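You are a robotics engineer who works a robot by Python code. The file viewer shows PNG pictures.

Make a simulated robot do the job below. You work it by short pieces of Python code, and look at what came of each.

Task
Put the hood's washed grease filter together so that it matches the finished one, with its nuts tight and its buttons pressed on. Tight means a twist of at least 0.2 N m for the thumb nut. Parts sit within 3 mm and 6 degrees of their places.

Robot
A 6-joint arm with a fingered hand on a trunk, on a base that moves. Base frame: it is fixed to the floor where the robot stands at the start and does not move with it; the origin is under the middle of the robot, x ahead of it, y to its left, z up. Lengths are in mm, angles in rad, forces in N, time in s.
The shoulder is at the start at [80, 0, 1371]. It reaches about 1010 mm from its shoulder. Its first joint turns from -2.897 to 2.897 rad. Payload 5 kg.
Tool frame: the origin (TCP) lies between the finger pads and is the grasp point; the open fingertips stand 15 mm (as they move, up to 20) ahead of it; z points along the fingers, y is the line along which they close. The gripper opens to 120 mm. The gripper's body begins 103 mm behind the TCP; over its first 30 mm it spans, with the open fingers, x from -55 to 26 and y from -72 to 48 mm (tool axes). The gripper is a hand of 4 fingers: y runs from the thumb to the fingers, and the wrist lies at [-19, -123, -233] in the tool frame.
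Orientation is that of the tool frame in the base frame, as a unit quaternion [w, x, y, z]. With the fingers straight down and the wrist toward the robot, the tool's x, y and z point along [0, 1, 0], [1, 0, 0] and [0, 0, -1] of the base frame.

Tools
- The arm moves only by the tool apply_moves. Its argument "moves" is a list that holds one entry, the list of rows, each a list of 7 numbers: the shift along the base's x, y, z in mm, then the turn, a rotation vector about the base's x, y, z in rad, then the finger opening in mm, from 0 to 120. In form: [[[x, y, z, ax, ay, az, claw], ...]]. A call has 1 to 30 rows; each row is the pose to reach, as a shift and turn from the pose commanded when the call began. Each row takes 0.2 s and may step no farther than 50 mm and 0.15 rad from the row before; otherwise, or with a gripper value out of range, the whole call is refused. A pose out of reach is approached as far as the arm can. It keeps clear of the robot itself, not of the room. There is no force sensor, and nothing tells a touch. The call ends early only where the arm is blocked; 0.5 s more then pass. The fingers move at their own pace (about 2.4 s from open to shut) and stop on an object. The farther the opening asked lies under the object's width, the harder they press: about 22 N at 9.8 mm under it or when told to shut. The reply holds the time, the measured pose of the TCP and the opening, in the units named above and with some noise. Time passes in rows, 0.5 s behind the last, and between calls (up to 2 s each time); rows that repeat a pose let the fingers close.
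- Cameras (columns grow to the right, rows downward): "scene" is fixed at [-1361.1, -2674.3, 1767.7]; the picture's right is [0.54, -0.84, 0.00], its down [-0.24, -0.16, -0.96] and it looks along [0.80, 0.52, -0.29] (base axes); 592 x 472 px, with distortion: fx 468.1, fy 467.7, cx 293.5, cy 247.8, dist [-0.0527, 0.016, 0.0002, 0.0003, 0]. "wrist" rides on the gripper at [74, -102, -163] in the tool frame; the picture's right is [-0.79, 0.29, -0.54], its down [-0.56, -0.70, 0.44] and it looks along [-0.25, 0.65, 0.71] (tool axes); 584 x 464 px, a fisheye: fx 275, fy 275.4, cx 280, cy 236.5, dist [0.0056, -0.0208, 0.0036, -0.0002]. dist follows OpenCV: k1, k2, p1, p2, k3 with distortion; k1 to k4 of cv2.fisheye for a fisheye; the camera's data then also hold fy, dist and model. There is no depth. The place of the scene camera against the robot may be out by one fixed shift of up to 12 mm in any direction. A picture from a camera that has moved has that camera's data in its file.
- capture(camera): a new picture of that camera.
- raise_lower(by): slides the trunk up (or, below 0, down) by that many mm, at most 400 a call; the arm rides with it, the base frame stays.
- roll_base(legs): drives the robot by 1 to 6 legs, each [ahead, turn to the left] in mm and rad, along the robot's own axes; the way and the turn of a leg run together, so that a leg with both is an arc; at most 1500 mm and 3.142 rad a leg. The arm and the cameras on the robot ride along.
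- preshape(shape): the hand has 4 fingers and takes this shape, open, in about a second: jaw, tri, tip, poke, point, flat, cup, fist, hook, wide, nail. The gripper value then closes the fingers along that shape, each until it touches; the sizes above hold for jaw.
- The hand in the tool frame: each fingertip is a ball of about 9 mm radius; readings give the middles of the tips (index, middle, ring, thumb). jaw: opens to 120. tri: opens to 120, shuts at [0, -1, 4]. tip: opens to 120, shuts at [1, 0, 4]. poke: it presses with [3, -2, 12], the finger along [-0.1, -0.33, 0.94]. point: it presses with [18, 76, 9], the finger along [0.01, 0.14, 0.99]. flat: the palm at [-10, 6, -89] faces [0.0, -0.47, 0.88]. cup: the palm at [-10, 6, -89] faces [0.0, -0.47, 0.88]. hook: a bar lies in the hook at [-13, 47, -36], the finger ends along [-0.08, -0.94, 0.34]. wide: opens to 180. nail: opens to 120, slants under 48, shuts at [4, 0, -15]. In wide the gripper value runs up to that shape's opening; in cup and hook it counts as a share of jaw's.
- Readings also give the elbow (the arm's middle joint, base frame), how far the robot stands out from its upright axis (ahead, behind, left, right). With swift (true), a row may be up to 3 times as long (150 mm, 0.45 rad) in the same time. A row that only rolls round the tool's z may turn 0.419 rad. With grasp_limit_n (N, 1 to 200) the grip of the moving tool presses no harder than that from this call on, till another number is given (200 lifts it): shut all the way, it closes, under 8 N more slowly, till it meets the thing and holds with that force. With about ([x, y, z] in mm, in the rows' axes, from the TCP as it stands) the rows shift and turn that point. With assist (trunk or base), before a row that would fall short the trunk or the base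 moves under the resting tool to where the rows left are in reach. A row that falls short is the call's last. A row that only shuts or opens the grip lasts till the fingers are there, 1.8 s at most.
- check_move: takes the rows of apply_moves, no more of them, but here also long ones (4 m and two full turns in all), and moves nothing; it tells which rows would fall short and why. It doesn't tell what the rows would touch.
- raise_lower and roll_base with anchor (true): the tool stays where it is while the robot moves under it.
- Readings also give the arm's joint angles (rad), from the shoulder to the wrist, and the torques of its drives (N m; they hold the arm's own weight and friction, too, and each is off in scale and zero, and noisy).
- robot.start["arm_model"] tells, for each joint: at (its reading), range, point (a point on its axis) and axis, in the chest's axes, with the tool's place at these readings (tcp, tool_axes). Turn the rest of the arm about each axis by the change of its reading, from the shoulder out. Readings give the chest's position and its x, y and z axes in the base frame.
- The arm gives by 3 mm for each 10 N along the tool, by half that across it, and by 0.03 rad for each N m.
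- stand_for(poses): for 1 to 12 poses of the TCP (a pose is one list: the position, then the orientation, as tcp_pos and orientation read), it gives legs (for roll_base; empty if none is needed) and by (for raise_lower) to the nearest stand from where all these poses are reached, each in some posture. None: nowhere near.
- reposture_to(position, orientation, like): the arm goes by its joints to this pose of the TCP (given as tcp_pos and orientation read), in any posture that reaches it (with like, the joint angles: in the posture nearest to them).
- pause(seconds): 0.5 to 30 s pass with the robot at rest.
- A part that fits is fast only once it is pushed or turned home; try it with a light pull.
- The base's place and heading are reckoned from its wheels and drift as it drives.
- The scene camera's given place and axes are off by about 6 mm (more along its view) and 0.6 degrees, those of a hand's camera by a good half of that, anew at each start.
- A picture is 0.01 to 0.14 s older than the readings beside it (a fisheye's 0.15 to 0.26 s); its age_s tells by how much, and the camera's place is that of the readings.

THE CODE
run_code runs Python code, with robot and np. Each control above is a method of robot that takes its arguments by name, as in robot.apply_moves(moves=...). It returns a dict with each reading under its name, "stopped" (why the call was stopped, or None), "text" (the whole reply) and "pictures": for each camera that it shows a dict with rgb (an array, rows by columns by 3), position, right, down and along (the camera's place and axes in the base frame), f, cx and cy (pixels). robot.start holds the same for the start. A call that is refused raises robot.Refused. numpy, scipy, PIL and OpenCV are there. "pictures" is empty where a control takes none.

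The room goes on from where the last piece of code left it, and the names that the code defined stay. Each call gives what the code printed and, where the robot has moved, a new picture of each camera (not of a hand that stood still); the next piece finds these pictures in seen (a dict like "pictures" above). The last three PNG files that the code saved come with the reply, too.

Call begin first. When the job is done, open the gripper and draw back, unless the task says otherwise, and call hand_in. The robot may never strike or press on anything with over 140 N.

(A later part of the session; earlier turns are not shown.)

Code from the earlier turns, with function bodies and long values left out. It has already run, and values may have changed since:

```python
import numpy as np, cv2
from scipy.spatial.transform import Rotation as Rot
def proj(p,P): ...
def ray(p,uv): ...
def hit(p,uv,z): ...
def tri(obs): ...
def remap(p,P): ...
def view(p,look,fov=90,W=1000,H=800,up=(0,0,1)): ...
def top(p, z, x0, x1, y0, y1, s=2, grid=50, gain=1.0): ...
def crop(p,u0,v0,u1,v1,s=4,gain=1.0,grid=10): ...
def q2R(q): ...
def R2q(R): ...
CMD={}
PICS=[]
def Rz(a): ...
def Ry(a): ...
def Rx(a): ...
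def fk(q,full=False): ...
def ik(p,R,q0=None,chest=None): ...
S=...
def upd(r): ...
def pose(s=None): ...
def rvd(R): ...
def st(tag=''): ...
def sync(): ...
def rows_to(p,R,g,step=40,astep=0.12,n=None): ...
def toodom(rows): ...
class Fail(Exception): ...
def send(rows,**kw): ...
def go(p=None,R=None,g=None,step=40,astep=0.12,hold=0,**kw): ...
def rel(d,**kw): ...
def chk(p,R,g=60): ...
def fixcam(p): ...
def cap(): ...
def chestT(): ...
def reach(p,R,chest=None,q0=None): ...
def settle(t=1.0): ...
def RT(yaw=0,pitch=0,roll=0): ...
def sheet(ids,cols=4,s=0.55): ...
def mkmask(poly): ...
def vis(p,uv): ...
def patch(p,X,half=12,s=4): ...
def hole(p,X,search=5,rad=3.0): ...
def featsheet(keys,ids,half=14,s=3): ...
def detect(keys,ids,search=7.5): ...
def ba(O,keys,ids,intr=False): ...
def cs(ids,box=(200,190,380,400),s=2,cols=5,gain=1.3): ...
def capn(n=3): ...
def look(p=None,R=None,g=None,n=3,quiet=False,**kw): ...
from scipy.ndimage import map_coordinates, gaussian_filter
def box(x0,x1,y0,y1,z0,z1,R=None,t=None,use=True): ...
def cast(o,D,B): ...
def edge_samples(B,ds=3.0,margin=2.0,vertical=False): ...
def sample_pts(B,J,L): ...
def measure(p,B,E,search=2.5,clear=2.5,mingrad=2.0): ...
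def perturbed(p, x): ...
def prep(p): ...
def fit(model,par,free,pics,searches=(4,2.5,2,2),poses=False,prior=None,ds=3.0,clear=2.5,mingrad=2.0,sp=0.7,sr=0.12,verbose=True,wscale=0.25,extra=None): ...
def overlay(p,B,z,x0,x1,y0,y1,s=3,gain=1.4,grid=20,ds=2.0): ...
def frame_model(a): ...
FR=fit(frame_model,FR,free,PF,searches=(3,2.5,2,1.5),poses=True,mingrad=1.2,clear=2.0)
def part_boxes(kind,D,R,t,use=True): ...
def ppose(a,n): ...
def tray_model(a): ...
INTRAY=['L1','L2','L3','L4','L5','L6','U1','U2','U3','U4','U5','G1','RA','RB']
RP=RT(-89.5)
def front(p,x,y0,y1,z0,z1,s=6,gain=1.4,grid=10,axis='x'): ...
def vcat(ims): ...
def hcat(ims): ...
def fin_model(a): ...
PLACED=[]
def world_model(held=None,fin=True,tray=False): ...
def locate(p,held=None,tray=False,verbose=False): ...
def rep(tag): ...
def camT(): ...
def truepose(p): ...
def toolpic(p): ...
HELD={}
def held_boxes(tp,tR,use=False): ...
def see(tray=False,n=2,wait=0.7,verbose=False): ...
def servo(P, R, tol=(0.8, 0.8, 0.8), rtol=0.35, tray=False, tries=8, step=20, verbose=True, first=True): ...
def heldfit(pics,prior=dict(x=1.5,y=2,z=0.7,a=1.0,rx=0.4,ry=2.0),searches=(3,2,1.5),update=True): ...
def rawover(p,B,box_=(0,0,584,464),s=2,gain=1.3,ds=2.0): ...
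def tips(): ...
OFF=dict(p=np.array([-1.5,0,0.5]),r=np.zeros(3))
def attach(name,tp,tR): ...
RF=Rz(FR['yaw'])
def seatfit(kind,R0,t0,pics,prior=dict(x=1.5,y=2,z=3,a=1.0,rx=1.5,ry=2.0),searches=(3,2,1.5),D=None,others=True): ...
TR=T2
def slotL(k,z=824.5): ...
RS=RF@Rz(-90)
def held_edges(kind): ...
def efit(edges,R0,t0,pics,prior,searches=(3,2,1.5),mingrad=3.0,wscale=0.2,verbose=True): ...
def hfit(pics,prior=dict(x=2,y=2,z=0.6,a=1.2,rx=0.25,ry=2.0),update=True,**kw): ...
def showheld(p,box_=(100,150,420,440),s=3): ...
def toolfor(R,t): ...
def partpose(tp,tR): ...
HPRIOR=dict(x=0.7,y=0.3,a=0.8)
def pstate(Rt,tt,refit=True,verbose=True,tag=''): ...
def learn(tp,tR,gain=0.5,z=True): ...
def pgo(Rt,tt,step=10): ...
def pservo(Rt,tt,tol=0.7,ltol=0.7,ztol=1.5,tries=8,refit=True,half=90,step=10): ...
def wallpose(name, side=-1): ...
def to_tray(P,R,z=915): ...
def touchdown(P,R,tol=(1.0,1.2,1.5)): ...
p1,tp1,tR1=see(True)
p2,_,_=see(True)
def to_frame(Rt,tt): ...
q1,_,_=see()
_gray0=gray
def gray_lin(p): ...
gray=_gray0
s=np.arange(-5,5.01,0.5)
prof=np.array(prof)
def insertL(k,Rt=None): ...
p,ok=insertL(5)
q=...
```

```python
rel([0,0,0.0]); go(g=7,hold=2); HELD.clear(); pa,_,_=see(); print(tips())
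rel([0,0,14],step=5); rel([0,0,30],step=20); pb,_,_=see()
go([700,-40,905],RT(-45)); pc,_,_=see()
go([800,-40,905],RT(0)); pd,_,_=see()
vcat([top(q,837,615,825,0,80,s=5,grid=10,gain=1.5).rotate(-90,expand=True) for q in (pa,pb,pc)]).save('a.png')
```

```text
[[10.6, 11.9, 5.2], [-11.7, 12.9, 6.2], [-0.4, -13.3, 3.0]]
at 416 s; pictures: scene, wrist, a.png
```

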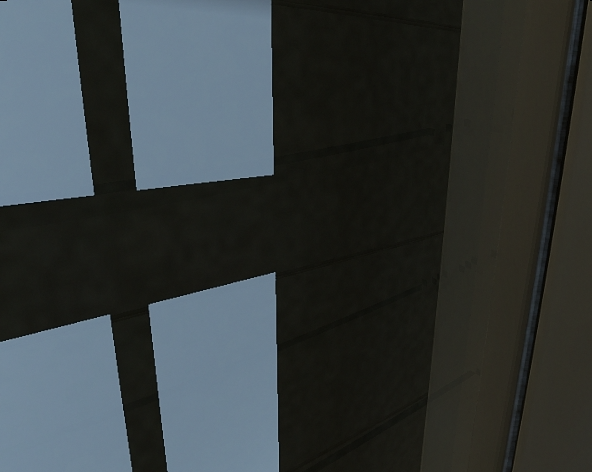

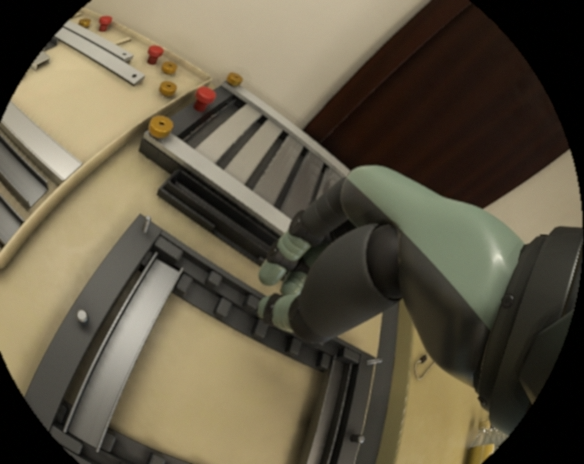

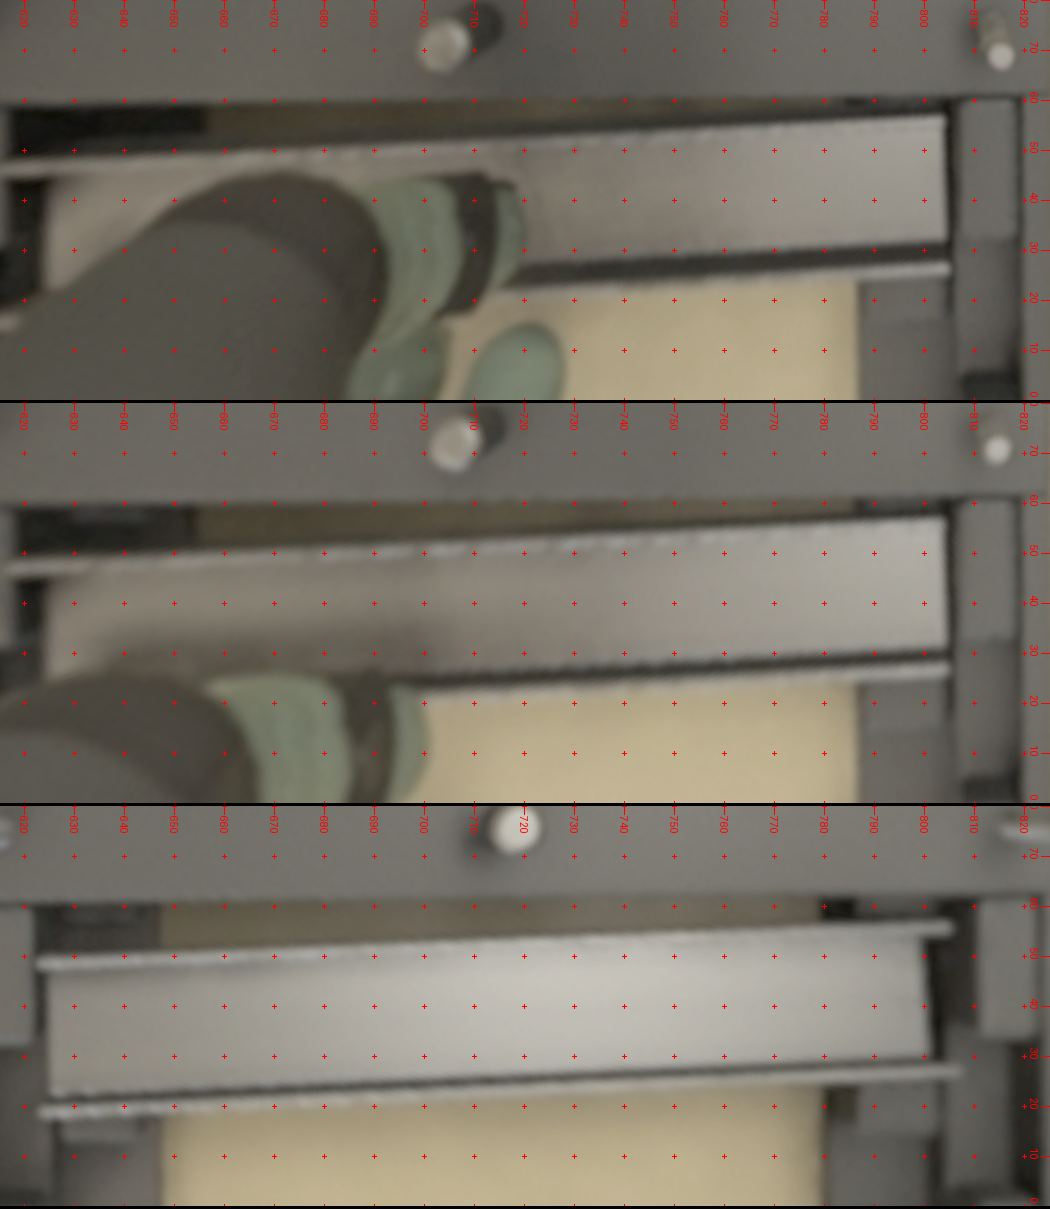

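```python
OFF['p'][2]=1.0
R=RT(0,8); IX=np.array(S['fingertips'][0])
def at_tip(c,R,tip): return np.asarray(c,float)-R@tip
P0=at_tip([668,6.5,840],R,IX); print(reach(P0,R))
go(P0+[0,0,45],R)
p,tp,tR=servo(P0+[0,0,12],R,tol=(2,1.2,1.2),rtol=1)
p,tp,tR=servo(P0,R,tol=(2,1.5,1.2),rtol=1,step=6)
for y in (12,15,17.3):
    go(at_tip([668,y,840],R,IX)-OFF['p'],step=2); p,tp,tR=see(); print(y,tp+tR@IX,tp-CMD['p'],tips()[0])
pe=p
rel([0,-5,0]); rel([0,0,50],step=15); pf,_,_=see()
vcat([top(q,837,615,825,0,80,s=5,grid=10,gain=1.5).rotate(-90,expand=True) for q in (pe,pf)]).save('a.png')
```

```text
{'q': array([ 0.82,  0.07,  0.  ,  1.8 ,  0.36, -1.51, -0.76]), 'err': 0.0, 'margin': 0.5, 'elbow': array([ 335.,  218., 1030.]), 'wrist': array([ 568.,  -24., 1095.])}
  servo pic 168 n 1277 err [0.1 0.5 0.1] [-0.03  0.15 -0.04]
  servo pic 169 n 1275 err [-0.1  0.4 -0.2] [0.04 0.2  0.  ]
12 [667.748  12.691 839.725] [-1.855  0.461  0.729] [10.6, 11.9, 5.2]
15 [668.154  14.819 839.656] [-1.449 -0.405  0.668] [10.6, 11.9, 5.2]
17.3 [668.461  17.593 839.412] [-1.144  0.067  0.418] [11.7, 11.2, 3.5]
at 427 s; pictures: scene, wrist, a.png
```

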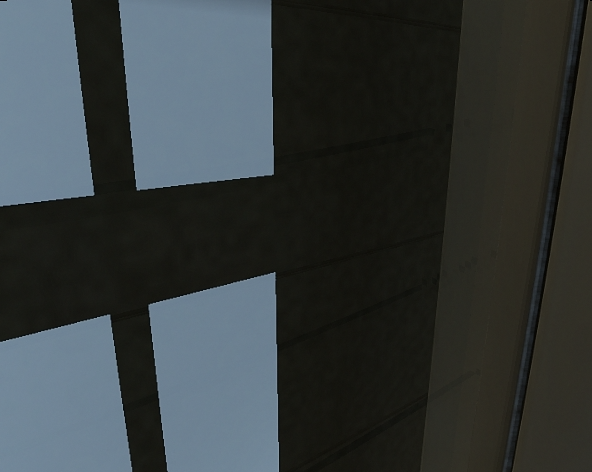

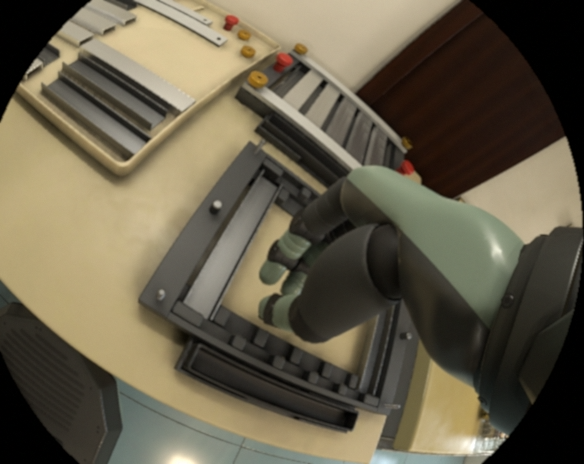

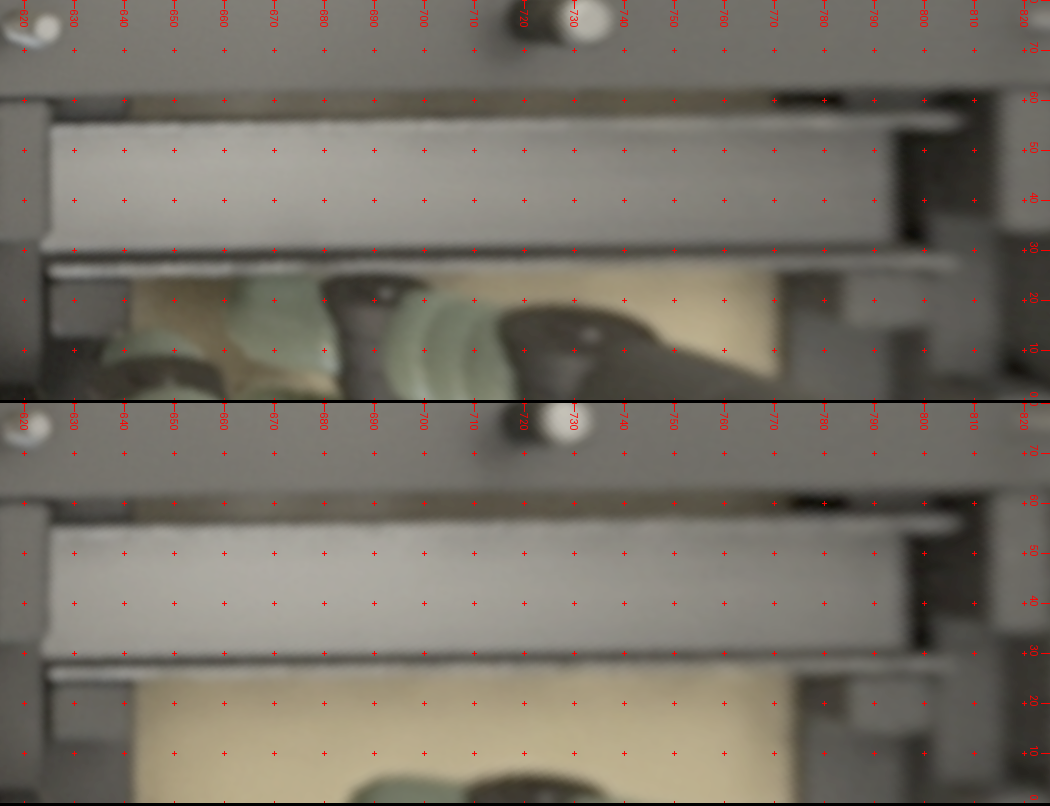

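```python
PLACED.append(('L',RS,slotL(5,826)))
def refit_tray(names,pics,searches=(3,2,1.5)):
    global TR
    TR=fit(tray_model,TR,[n+c for n in names for c in 'xya'],pics,searches=searches,clear=2.0,ds=4,prior={n+'a':2 for n in names})
def pickL(name,side):
    go(g=9,hold=1)
    P,R=wallpose(name,side); print(reach(P,R)); to_tray(P,R)
    p,tp,tR=servo(P+[0,0,18],R,tol=(1.5,1.5,1.5),rtol=0.6,tray=True)
    Rq,tq=efit(held_edges('L'),*ppose(TR,name),[p],dict(x=2,y=2,a=1))
    TR[name+'x'],TR[name+'y'],TR[name+'a']=tq[0],tq[1],rvd(Rq)[2]
    P,R=wallpose(name,side)
    p,tp,tR=touchdown(P,R)
    over=(tp-CMD['p'])[2]-OFF['p'][2]
    if over>1.5: rel([0,0,over-0.8])
    go(g=0,hold=3,grasp_limit_n=15)
    p,tp,tR=see(True); print('  closed',(tp-P).round(1),S['finger_gap'],tips())
    attach(name,tp,tR); hfit([p],prior=dict(x=3,y=2,a=2))
    rel([0,0,8],step=3); rel([0,0,22],step=8); p1,_,_=see(True)
    hfit([p1],update=False,prior=dict(x=2,y=2,z=0.6,a=2,rx=2,ry=2.0))
    return p,p1
p,p1=pickL('L5',1)
hcat([showheld(q,(140,210,370,400),s=3) for q in (p,p1)]).save('a.png')
```

```text
{'q': array([-0.5 ,  0.11,  0.  ,  1.7 , -0.32, -1.25,  0.54]), 'err': 0.0, 'margin': 0.76, 'elbow': array([ 359.,  308., 1033.]), 'wrist': array([ 654.,  474., 1075.])}
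  servo pic 174 n 3765 err [-1.   0.3  0.5] [-0.38  0.09 -0.35]
  efit x=1.9(0.2) y=0.4(0.6) a=0.1(0.2) | edges [(80, -0.1), (47, 0.7), (60, 1.0), (11, 0.2), (2, -0.6), (5, -0.9), (4, 0.0), (1, -0.2)]
  servo pic 175 n 3039 err [0.5 0.5 0.4] [-0.07 -0.15  0.19]
  down [1.  0.4 1.1] [-1.2  0.3  4.3] [[10.9, 13.2, 5.5], [-11.3, 14.0, 5.1], [-0.3, -14.4, 4.2]] [0.72, 11.98, 1.37, 6.88, -0.2, 0.43, 0.3]
  closed [0.6 0.6 0.4] 0.0 [[10.4, 7.9, 4.0], [-12.0, 7.2, 4.6], [-0.4, -8.9, 3.0]]
  efit x=0.3(0.2) y=-0.1(0.6) a=0.0(0.1) | edges [(78, -0.0), (41, -0.0), (56, -0.7), (11, 0.2), (3, 0.6), (5, -0.3), (4, -0.7), (13, 0.3)]
  efit x=-0.3(0.5) y=-0.5(0.6) z=0.0(0.6) a=-1.3(0.5) rx=0.0(0.8) ry=0.4(1.6) | edges [(24, 0.0), (37, -0.3), (58, 0.0), (11, 0.1), (5, 0.4), (4, 0.2), (4, -0.3), (13, -0.0)]
at 443 s; pictures: scene, wrist, a.png
```

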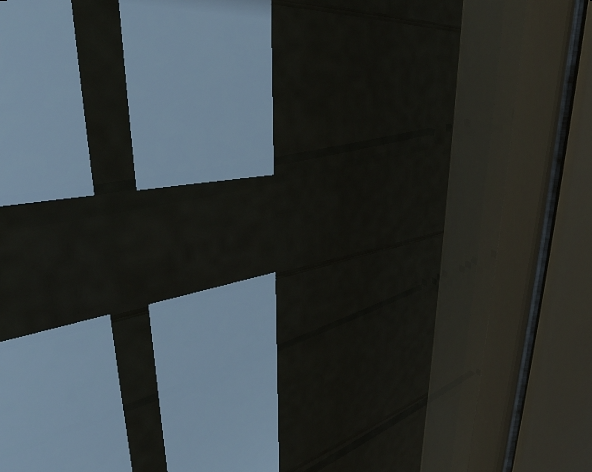

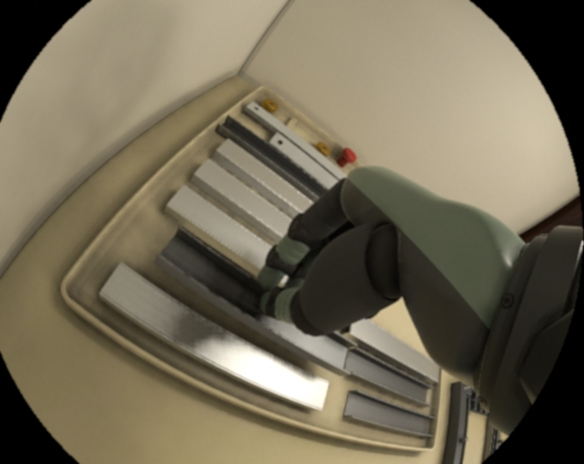

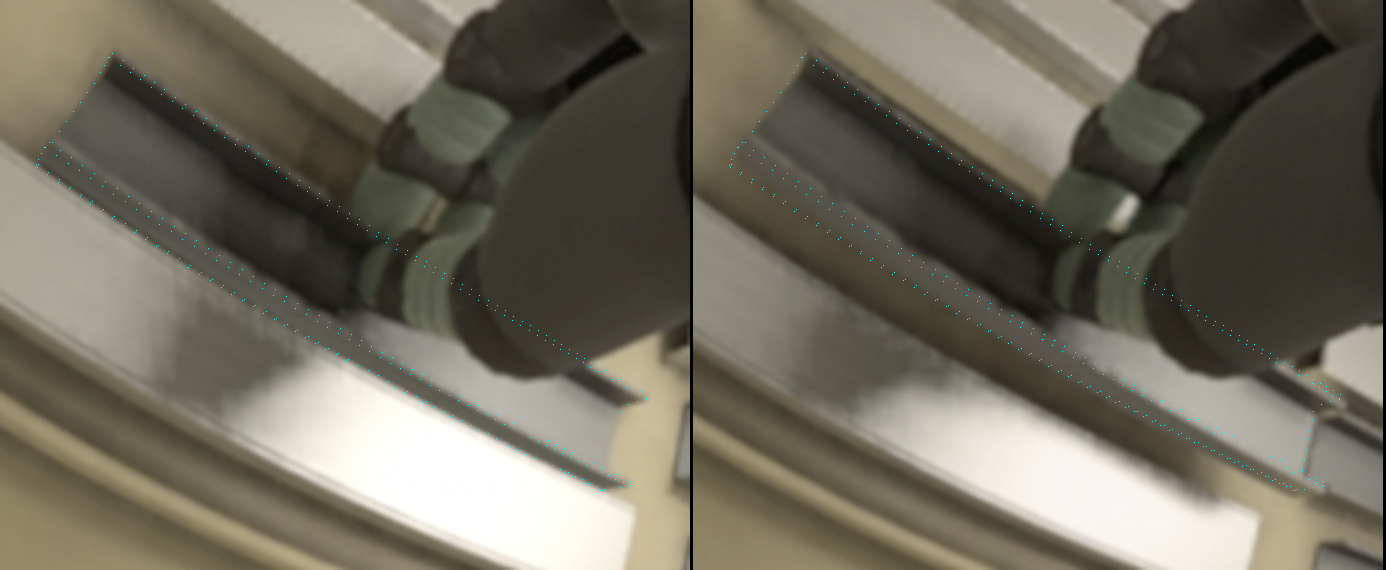

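```python
hfit([p1])
def flatten(k,off,ztop=834):
    T=lambda z: slotL(k,z)+RS@np.array([off,0,0])
    pgo(RS,T(862),step=20); q1,_,_=see(); hfit([q1])
    p,tp,tR,ok=pservo(RS,T(849),tol=1.5,ltol=0.7,tries=4)
    pgo(RS,T(841),step=4); p,tp,tR,e,er=pstate(RS,T(841),refit=False)
    if (tp-CMD['p'])[2]>OFF['p'][2]+1.8: print('contact high'); return p,False
    pgo(RS,T(836),step=3); pgo(RS,T(ztop-1.8),step=2); p,tp,tR,e,er=pstate(RS,T(ztop),refit=False)
    print(S['joint torques'],tips())
    pr,pt=partpose(tp,tR); yaw=rvd(RS.T@pr)[2]
    Rq,tq=efit(held_edges('L'),RS@Rz(yaw),np.r_[pt[:2],ztop],[p],dict(x=2,y=2,a=2,ry=1.0),searches=(4,3,2,1.5))
    print('  flat pose',(RS.T@(tq-slotL(k,ztop))).round(1),rvd(RS.T@Rq).round(1))
    return p,(Rq,tq,tp,tR)
to_frame(RS,slotL(3))
p,res=flatten(4,4.0)
rawover(p,frame_model(FR)+part_boxes('L',dict(TR,Lw=30,th=1.5),res[0],res[1]),(120,170,400,420),s=4,gain=1.6).save('a.png')
```

```text
efit x=-0.3(0.4) y=-0.5(0.5) z=0.0(0.5) a=-1.3(0.3) rx=0.0(0.2) ry=0.3(1.6) | edges [(24, 0.1), (37, -0.3), (58, -0.0), (11, 0.1), (5, 0.4), (4, 0.2), (4, -0.3), (13, -0.0)]
  efit x=-0.1(0.4) y=0.1(0.5) z=0.1(0.5) a=-0.7(0.3) rx=-0.0(0.2) ry=0.6(1.2) | edges [(50, -0.0), (74, -0.1), (60, 0.5), (11, 0.2), (5, 0.6), (5, 0.2), (3, 0.7), (13, -0.6)]
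   pic 180 n 922 z 849.2 err(across,along,up) [ 0.9 -0.9  0.2] rot [ 0.26  0.35 -0.19] true-cmd [-2.9 -0.9  1.6] inhand [-0.1  0.   0. ]
   pic 181 n 938 z 848.9 err(across,along,up) [ 0.1 -0.2 -0.1] rot [ 0.31  0.36 -0.18] true-cmd [-2.8 -0.6  1.4] inhand [-0.  0.  0.]
   pic 182 n 924 z 840.3 err(across,along,up) [-0.   0.4 -0.7] rot [-0.07 -0.06  0.3 ] true-cmd [-2.1 -0.4  0.8] inhand 
   pic 183 n 940 z 836.2 err(across,along,up) [0.1 0.4 2.2] rot [ 0.18 -0.16  0.3 ] true-cmd [-2.2 -0.5  5.5] inhand 
[0.5, 11.1, 0.17, 4.73, -0.33, 0.13, 0.31] [[11.3, 6.8, 5.2], [-11.4, 5.9, 4.0], [-0.4, -8.9, 3.0]]
  efit x=1.1(0.4) y=0.5(0.5) a=-0.5(0.3) ry=-0.1(0.9) | edges [(6, 0.1), (70, 0.1), (60, -0.3), (11, 0.3), (4, 0.2), (2, 0.9), (4, 0.1), (13, -0.6)]
  flat pose [5.2 0.9 0. ] [-0.  -0.1 -0.2]
at 457 s; pictures: scene, wrist, a.png
```

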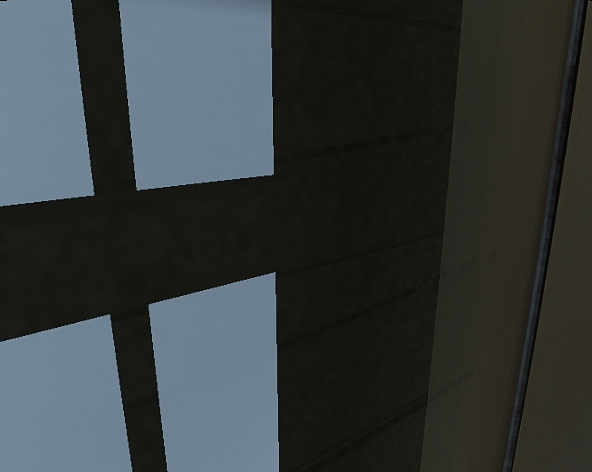

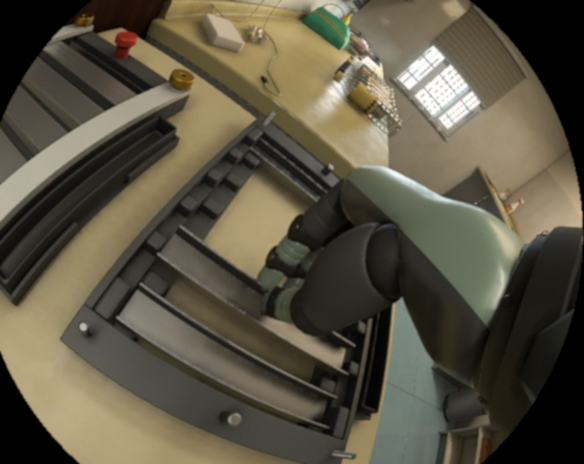

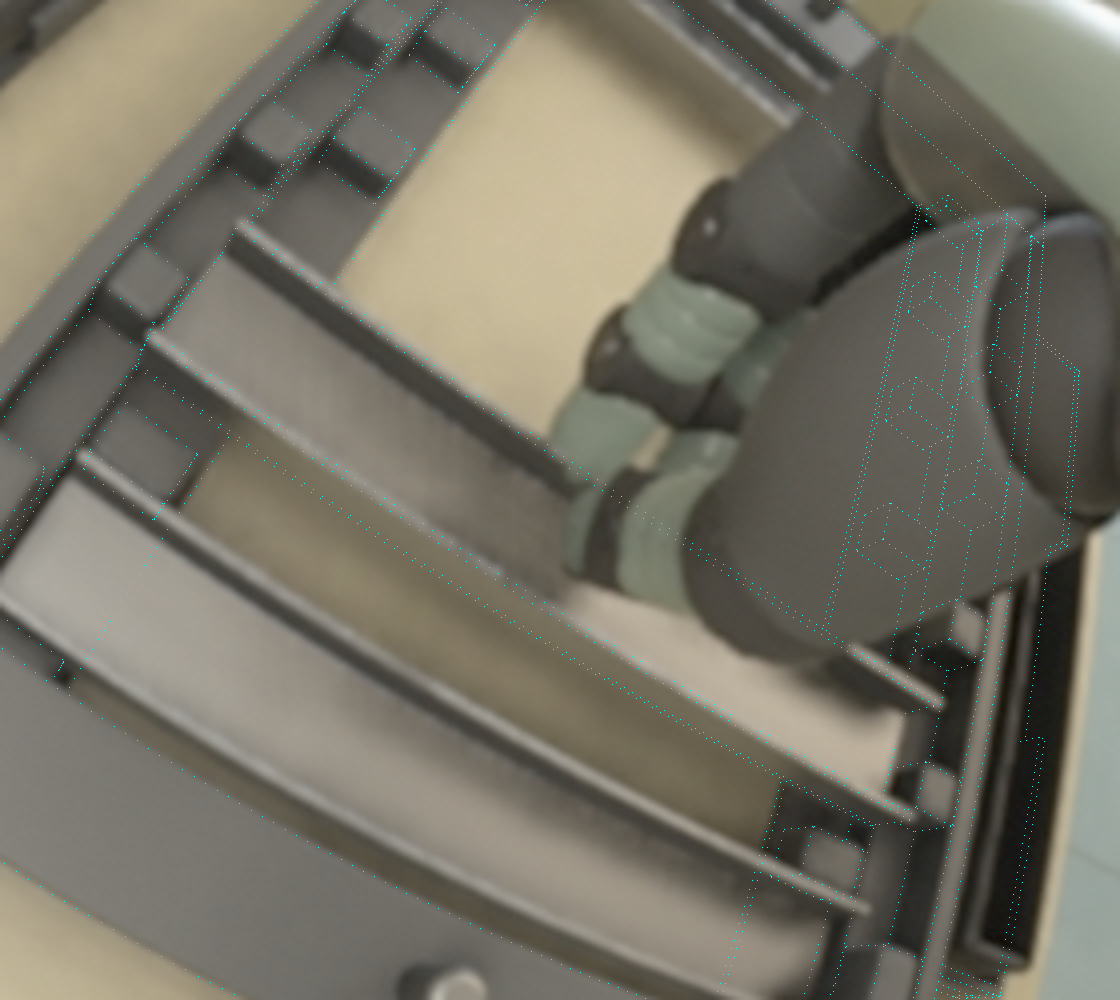

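```python
hfit([p],prior=HPRIOR)
def slide(k,offs,ztop=836,press=1.6):
    for off in offs:
        T=slotL(k,ztop-press)+RS@np.array([off,0,0])
        P,R=toolfor(RS,T); go(P-OFF['p'],CMD['R'],step=2) if False else None
        # keep the hand's orientation, move only its position
        P=T-CMD['R']@Rot.from_rotvec(OFF['r']).as_matrix().T@np.zeros(3)-(Rot.from_rotvec(OFF['r']).as_matrix()@CMD['R'])@HELD['t']
        go(P-OFF['p'],step=2)
        p,tp,tR,e,er=pstate(RS,slotL(k,ztop)); print('     ',S['joint torques'][1],S['joint torques'][3:6])
        if e[2]<-0.9: return p,True
    return p,False
p,ok=slide(4,[3,1.5,0.3,-0.8])
crop(p,120,170,400,420,s=4,gain=1.6,grid=0).save('b.png')
```

```text
efit x=-0.0(0.3) y=0.1(0.3) a=-0.3(0.3) | edges [(6, -0.2), (72, 0.0), (60, 0.0), (11, 0.5), (4, 0.3), (3, 1.1), (4, 0.3), (13, 1.0)]
   pic 184 n 937 z 836.3 err(across,along,up) [4.1 0.5 0.3] rot [ 0.1  -0.12 -0.02] true-cmd [-2.1 -1.6  3.5] inhand [-0.1  0.1 -0.1]
      12.17 [6.51, -0.66, 0.22]
   pic 185 n 1007 z 836.2 err(across,along,up) [2.9 0.4 0.2] rot [ 0.09 -0.2   0.12] true-cmd [-2.2 -1.8  3.3] inhand [-0.1  0.1  0.2]
      12.0 [6.79, -0.4, 0.05]
   pic 186 n 888 z 834.0 err(across,along,up) [ 0.3  0.1 -2. ] rot [-0.09 -0.09  1.04] true-cmd [-2.4 -0.6  1.1] inhand [-0.2 -0.   0.9]
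      14.37 [7.54, -1.3, 0.42]
at 460 s; pictures: scene, wrist, b.png
```

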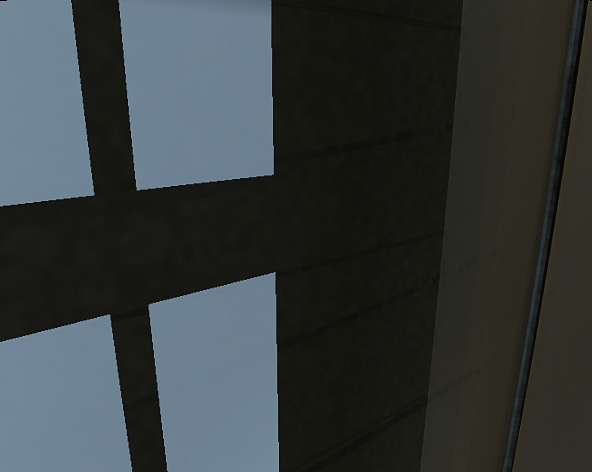

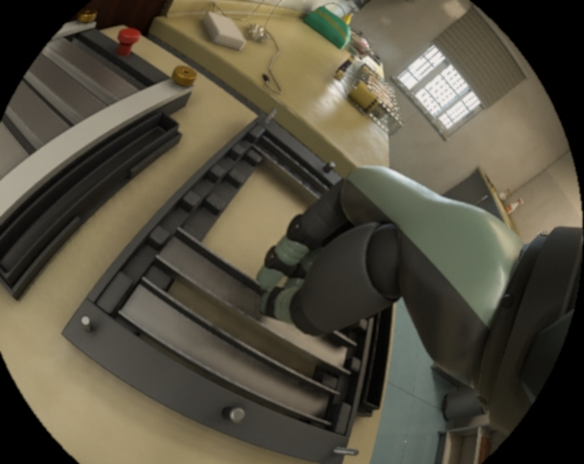

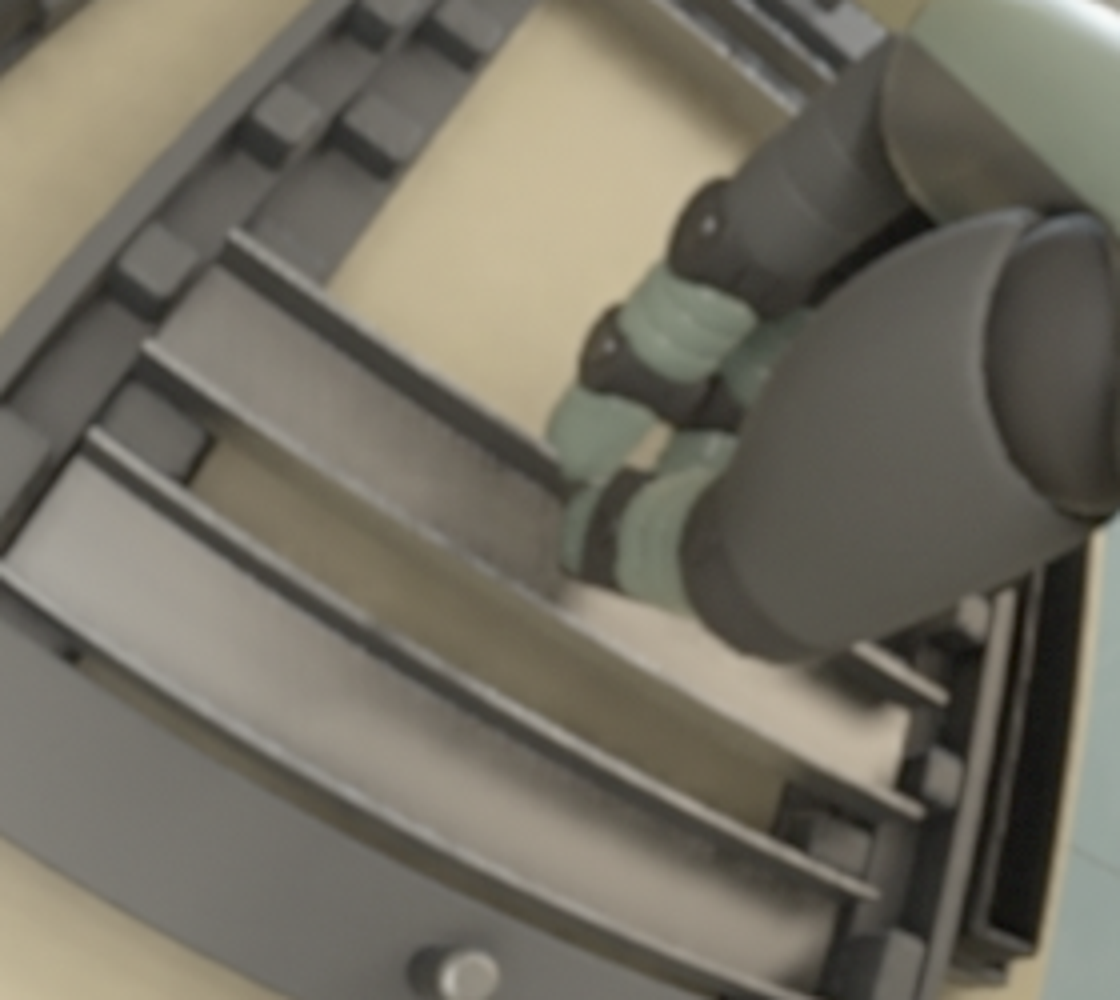

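```python
def pmove(T,step=2):
    P=T-(Rot.from_rotvec(OFF['r']).as_matrix()@CMD['R'])@HELD['t']; go(P-OFF['p'],step=step)
def stepin(k,off,z,slot=slotL,zref=826):
    pmove(slot(k,z)+RS@np.array([off,0,0])); p,tp,tR,e,er=pstate(RS,slot(k,zref)); print('     ',S['joint torques'][1],S['joint torques'][3:6]); return p,e,er
for off,z in ((-1,833),(-0.5,830)):
    p,e,er=stepin(4,off,z)
crop(p,120,170,400,420,s=4,gain=1.6,grid=0).save('b.png')
```

```text
pic 187 n 881 z 832.8 err(across,along,up) [-0.8  0.1  6.8] rot [-0.08 -0.1   0.96] true-cmd [-2.5 -0.5  1.3] inhand [ 0.1  0.  -0.1]
      14.24 [7.46, -1.17, 0.29]
   pic 188 n 890 z 829.4 err(across,along,up) [-0.8  0.3  3.4] rot [-0.07 -0.11  0.83] true-cmd [-2.2 -0.1  1. ] inhand [-0.1  0.  -0.1]
      14.32 [8.94, -1.2, 0.29]
at 463 s; pictures: scene, wrist, b.png
```

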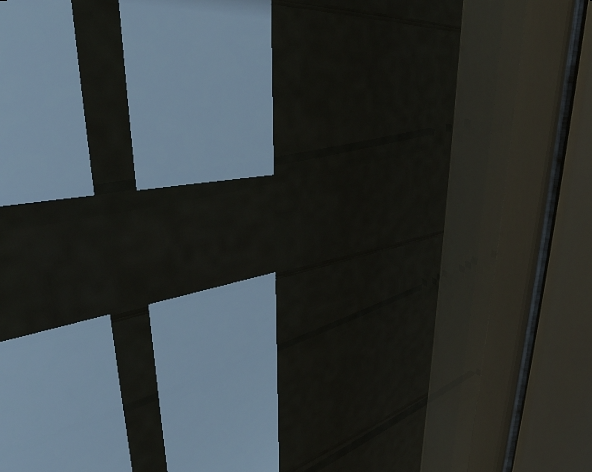

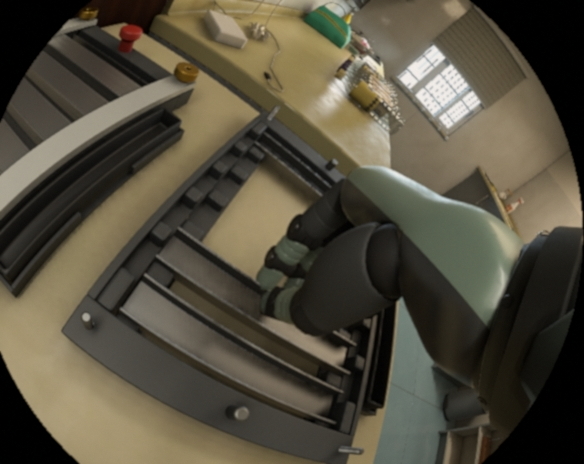

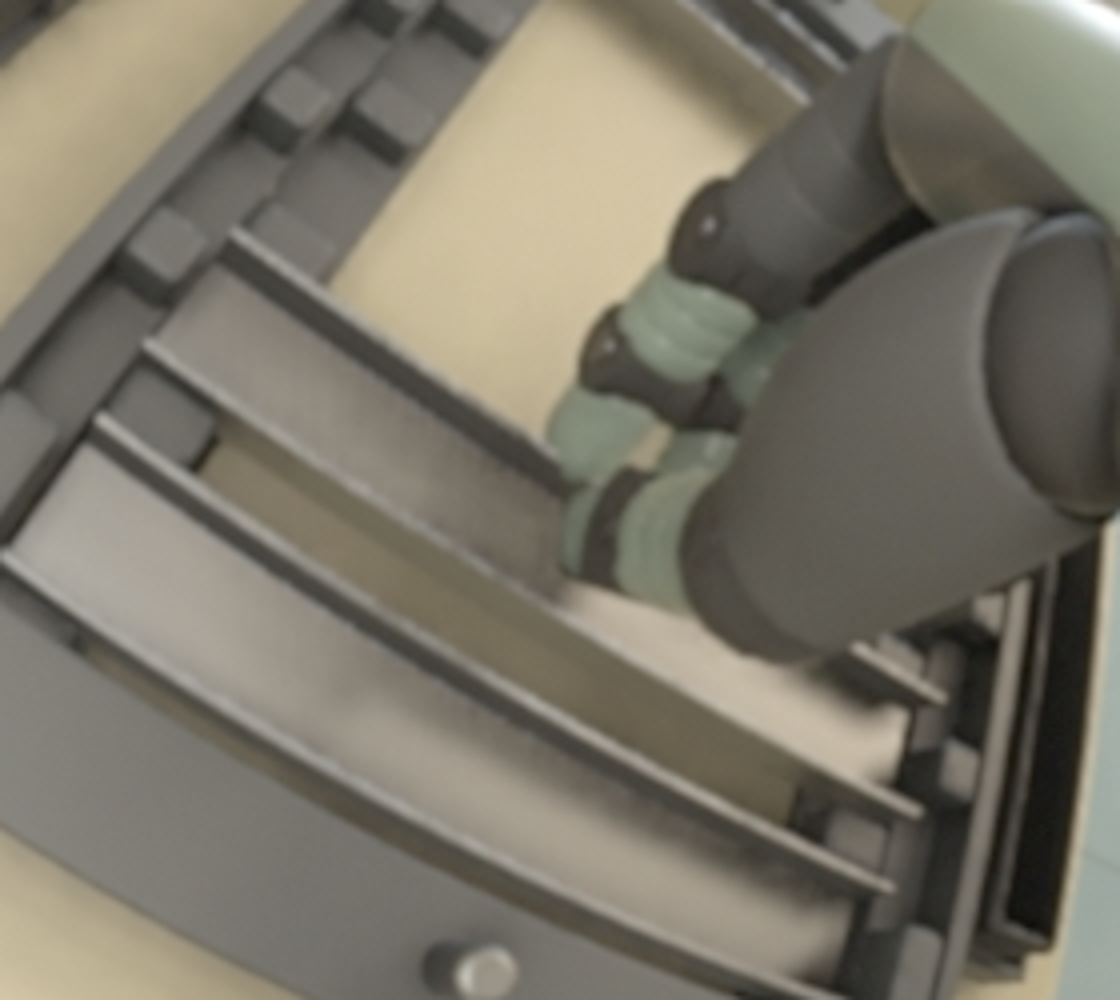

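```python
p,e,er=stepin(4,0,825)
def releaseL(k):
    rel([0,0,1.2]); go(g=7,hold=2); HELD.clear()
    rel([0,0,14],step=5); rel([0,0,30],step=20)
    PLACED.append(('L',RS,slotL(k,826))); pa,_,_=see()
    efit(held_edges('L'),RS,slotL(k,826),[pa],dict(x=1,y=1,a=1)); return pa
assert e[2]<1.2
pa=releaseL(4)
crop(pa,60,170,400,440,s=3,gain=1.6,grid=0).save('b.png')
def dragU(name,d):
    go(g=4,hold=1)
    R=RT(TR[name+'a'],-2.5); P=np.array([TR[name+'x']+0.5,TR[name+'y'],839.2+13.6]); to_tray(P,R)
    p,tp,tR=servo(P+[0,0,4],R,tol=(1.5,2,1.5),rtol=0.8,tray=True,step=15)
    go([CMD['p'][0],CMD['p'][1],CMD['p'][2]+(P[2]-tp[2])-1.5],step=2); p,tp,tR=see(True); print('  down',(tp-P).round(1),(tp-CMD['p']).round(1),tips(),S['joint torques'])
    INTRAY.remove(name)
    rel(d,step=5); p,tp2,tR=see(True); print('  dragged',(tp2-tp).round(1),(tp2-CMD['p']).round(1))
    rel([0,0,8],step=4); rel([0,0,22],step=15); p,_,_=see(True)
    TR[name+'x']+=(tp2-tp)[0]; TR[name+'y']+=(tp2-tp)[1]; INTRAY.append(name)
    Rq,tq=efit(held_edges('U'),*ppose(TR,name),[p],dict(x=4,y=4,a=3),searches=(7,5,3,2,1.5))
    TR[name+'x'],TR[name+'y'],TR[name+'a']=tq[0],tq[1],rvd(Rq)[2]; print(name,tq,TR[name+'a'])
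    return p
p=dragU('U1',[65,6,0])
rawover(p,tray_model(TR)).save('a.png')
```

```text
pic 189 n 903 z 826.8 err(across,along,up) [0.3 0.4 0.8] rot [ 0.13 -0.    0.39] true-cmd [-2.2 -0.4  3.3] inhand [ 0.3  0.1 -0.4]
      12.85 [6.84, -0.9, 0.46]
  efit x=0.6(0.2) y=0.7(0.5) a=0.1(0.2) | edges [(83, 0.1), (117, -0.1), (60, 0.3), (11, -0.1), (5, 0.6), (5, 0.5), (4, 0.3), (13, 0.3)]
  servo pic 191 n 4210 err [0.1 1.1 0.1] [-0.54  0.56  0.23]
  down [2.5 0.6 1.2] [-0.1  0.1  4.3] [[11.6, 10.9, 4.6], [-11.1, 10.6, 5.2], [0.2, -13.2, 2.8]] [0.6, 10.35, 1.18, 6.69, -0.17, 0.61, 0.37]
  dragged [62.5  6.3 -1. ] [-2.6  0.4  3.2]
  efit x=4.4(0.2) y=-2.0(0.3) a=6.6(0.2) | edges [(47, 0.6), (69, 0.0), (72, -0.1), (17, 0.0), (4, -0.0), (5, -0.6), (4, 1.1)]
U1 [883.976 286.241 827.4  ] 6.3602470125119925
at 484 s; pictures: scene, wrist, b.png, a.png
```

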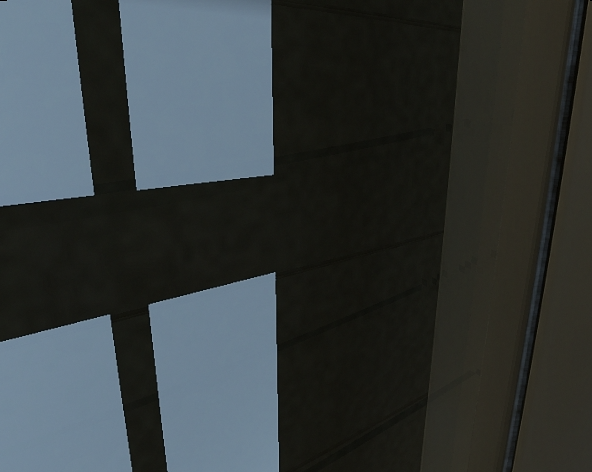

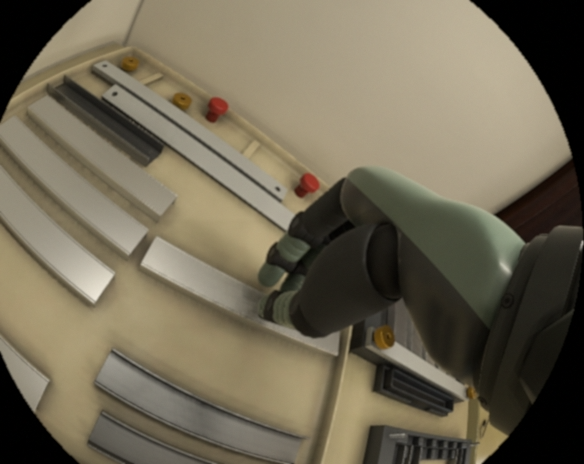

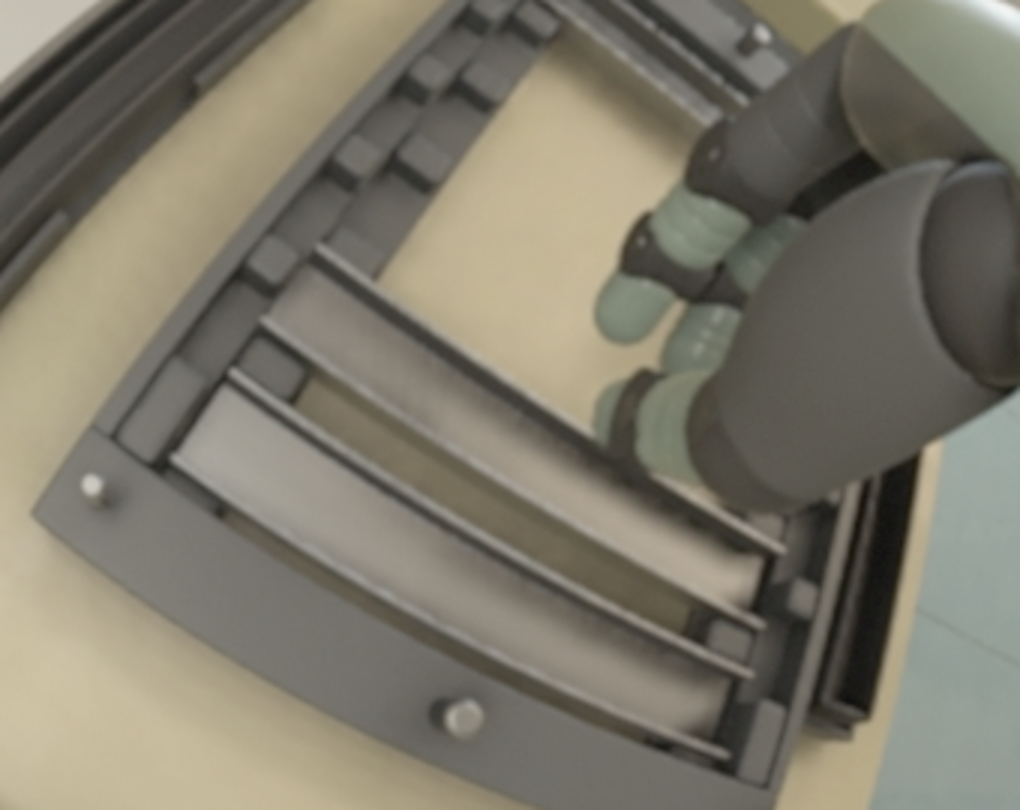

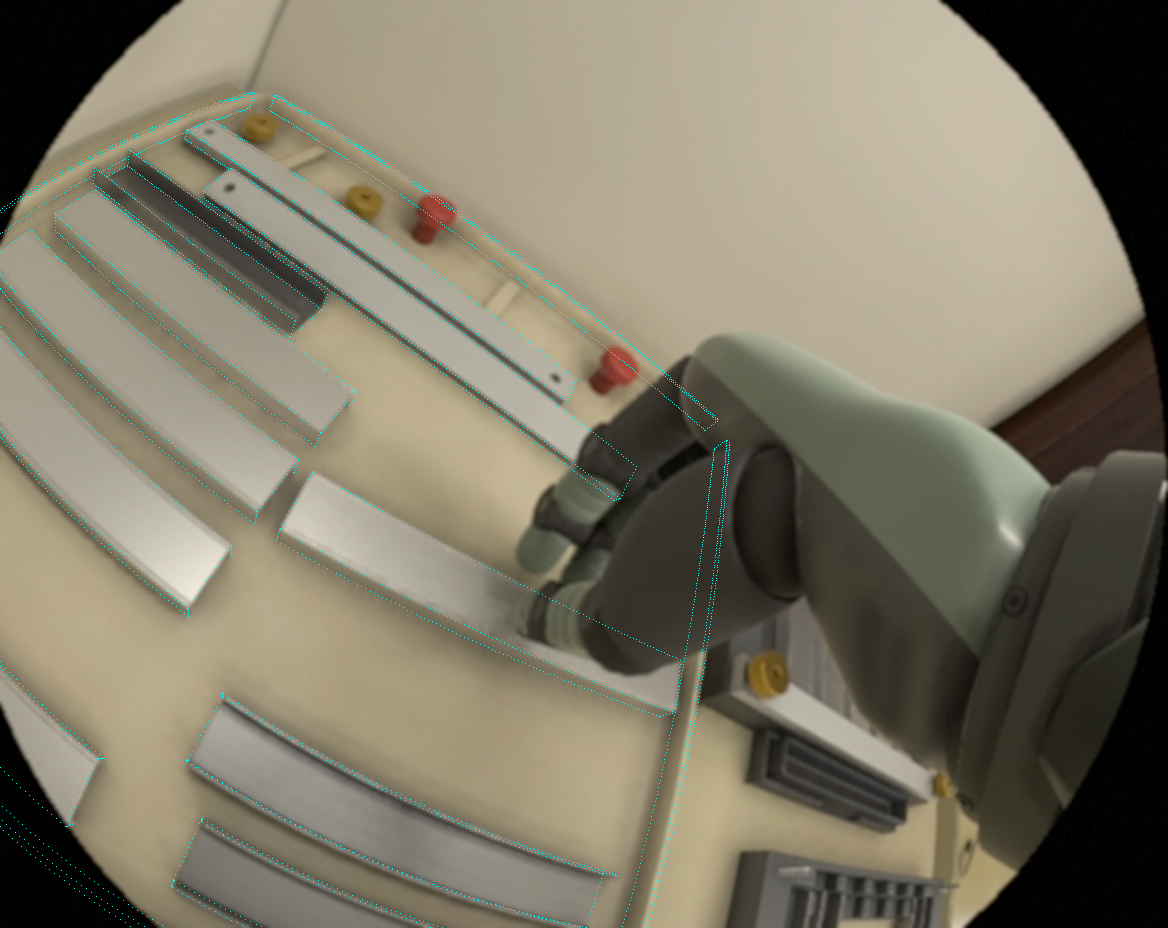

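```python
def placeL(k,sgn=1):
    # sgn=+1: rest on the right tooth and slide left
    to_frame(RS,slotL(3))
    T=lambda z: slotL(k,z)+RS@np.array([3.5*sgn,0,0])
    pgo(RS,T(862),step=20); q1,_,_=see(); hfit([q1],searches=(4,3,2,1.5))
    p,tp,tR,ok=pservo(RS,T(850),tol=1.5,ltol=0.7,tries=4)
    pgo(RS,T(841.5),step=4); p,tp,tR,e,er=pstate(RS,T(841.5))
    if (tp-CMD['p'])[2]>OFF['p'][2]+1.8 or abs(efit.x[3])>1: print('contact high'); return p,False
    p,e,er=stepin(k,3.5*sgn,834.5,zref=836); p,tp,tR,e,er=pstate(RS,slotL(k,836))
    if abs(er[2])>0.7:
        pgo(RS,T(839),step=3); p,e,er=stepin(k,3.5*sgn,834.5,zref=836)
    for off in (1.5,0.2,-1.0,-2.0):
        p,e,er=stepin(k,off*sgn,834.2,zref=836)
        if e[2]<-1.0: break
    else: return p,False
    a0=er[2]
    p,e,er=stepin(k,min(off,0.2)*sgn-1.0*sgn,833); a1=er[2]
    p,e,er=stepin(k,-0.5*sgn,830)
    if abs(er[2]-a1)>0.7 or e[2]>5.5: print('one end is up'); return p,False
    p,e,er=stepin(k,0,825)
    return p,(e[2]<1.3 and abs(er[2])<0.8)
p,p1=pickL('L2',1); hfit([p1])
p,ok=placeL(3); print(ok)
if ok: p=releaseL(3)
crop(p,60,170,400,440,s=3,gain=1.6,grid=0).save('b.png')
```

```text
{'q': array([ 0.02,  0.01,  0.  ,  1.81,  0.  , -1.18, -0.  ]), 'err': 0.0, 'margin': 0.75, 'elbow': array([ 330.,  267., 1028.]), 'wrist': array([ 669.,  264., 1075.])}
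  servo pic 195 n 4218 err [-1.8  1.2 -1.3] [-0.02  0.13 -0.4 ]
  servo pic 196 n 4322 err [ 0.1 -0.2 -0.4] [0.01 0.14 0.18]
  efit x=-1.5(0.2) y=-0.5(0.5) a=-0.1(0.2) | edges [(88, 0.5), (82, -0.5), (57, 0.1), (11, -0.6), (5, -0.1), (5, 0.2), (4, -0.1), (11, 0.9)]
  servo pic 197 n 4589 err [ 0.8 -0.6  0.6] [0.18 0.2  0.7 ]
  servo pic 198 n 4490 err [ 0.7 -0.5 -0.4] [0.15 0.21 0.16]
  down [ 1.  -0.6  1. ] [-2.1 -0.2  3. ] [[10.9, 14.3, 4.4], [-11.4, 14.7, 5.4], [0.3, -15.6, 3.6]] [0.72, 9.55, 1.0, 7.58, 0.01, 0.78, 0.36]
  closed [ 1.2 -0.6  0.6] 0.1 [[10.8, 6.7, 4.8], [-11.0, 6.9, 3.6], [0.3, -8.6, 2.6]]
  efit x=0.5(0.3) y=-0.6(0.6) a=0.1(0.2) | edges [(63, 0.8), (75, -0.6), (55, 0.2), (9, -1.1), (5, -0.6), (5, 0.4), (4, -0.6), (13, 0.9)]
  efit x=-0.2(0.4) y=-0.4(0.6) z=0.0(0.6) a=0.3(0.4) rx=-1.6(0.7) ry=0.9(1.3) | edges [(53, 0.2), (72, -0.1), (59, 0.1), (10, -0.5), (5, 0.0), (5, 1.0), (4, 0.1), (13, -0.1)]
  efit x=-0.3(0.4) y=-0.5(0.5) z=0.0(0.6) a=0.9(0.2) rx=-0.1(0.2) ry=1.1(1.3) | edges [(53, 0.1), (73, -0.2), (58, 0.4), (10, -0.5), (5, 0.3), (5, 0.3), (4, -0.0), (13, -1.3)]
  efit x=0.1(0.4) y=-0.2(0.5) z=0.0(0.5) a=0.3(0.3) rx=-0.0(0.2) ry=0.1(1.3) | edges [(47, -0.0), (71, -0.1), (58, 0.3), (11, -0.0), (4, 0.3), (5, 0.6), (2, 0.3), (13, -0.1)]
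   pic 203 n 777 z 850.0 err(across,along,up) [0.7 0.4 0. ] rot [0.53 0.04 0.15] true-cmd [-2.5 -0.8  0.6] inhand [-0.2 -0.1  0.6]
   pic 204 n 786 z 841.9 err(across,along,up) [-0.3  0.5  0.4] rot [ 0.51 -0.01  0.28] true-cmd [-2.1  0.   1. ] inhand [ 0.  -0.1  0.1]
   pic 205 n 791 z 835.8 err(across,along,up) [ 3.4  0.7 -0.2] rot [ 0.5   0.03 -0.22] true-cmd [-2.1 -0.3  1.9] inhand [-0. -0.  0.]
      13.69 [7.11, -1.15, 0.04]
   pic 206 n 792 z 835.8 err(across,along,up) [ 3.4  0.7 -0.2] rot [ 0.5   0.03 -0.21] true-cmd [-2.1 -0.3  1.9] inhand [-0. -0.  0.]
   pic 207 n 784 z 834.5 err(across,along,up) [ 2.3  0.5 -1.5] rot [ 0.54  0.05 -1.02] true-cmd [-2.4 -0.9  0.9] inhand [ 0.2  0.1 -0.8]
      15.28 [8.75, -1.07, 0.49]
   pic 208 n 796 z 833.2 err(across,along,up) [-1.2  0.7  7.2] rot [ 0.48 -0.01  0.08] true-cmd [-2.1 -0.3  0.8] inhand [-0.3 -0.1  1.1]
      14.54 [8.0, -0.72, 0.17]
   pic 209 n 805 z 830.8 err(across,along,up) [-1.   0.6  4.8] rot [0.47 0.01 0.22] true-cmd [-2.1  0.1  1.4] inhand [-0.1 -0.1  0.1]
      15.27 [8.17, -0.97, 0.37]
   pic 210 n 820 z 826.0 err(across,along,up) [0.4 0.4 0. ] rot [0.51 0.1  0.18] true-cmd [-2.4 -0.5  1.6] inhand [ 0.2 -0.  -0. ]
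      14.42 [7.12, -1.04, 0.13]
True
  efit x=0.7(0.2) y=0.3(0.5) a=0.1(0.2) | edges [(48, -0.0), (115, -0.1), (60, 0.4), (11, -0.1), (5, 1.1), (4, 0.8), (4, 0.9), (9, 0.4)]
at 520 s; pictures: scene, wrist, b.png
```

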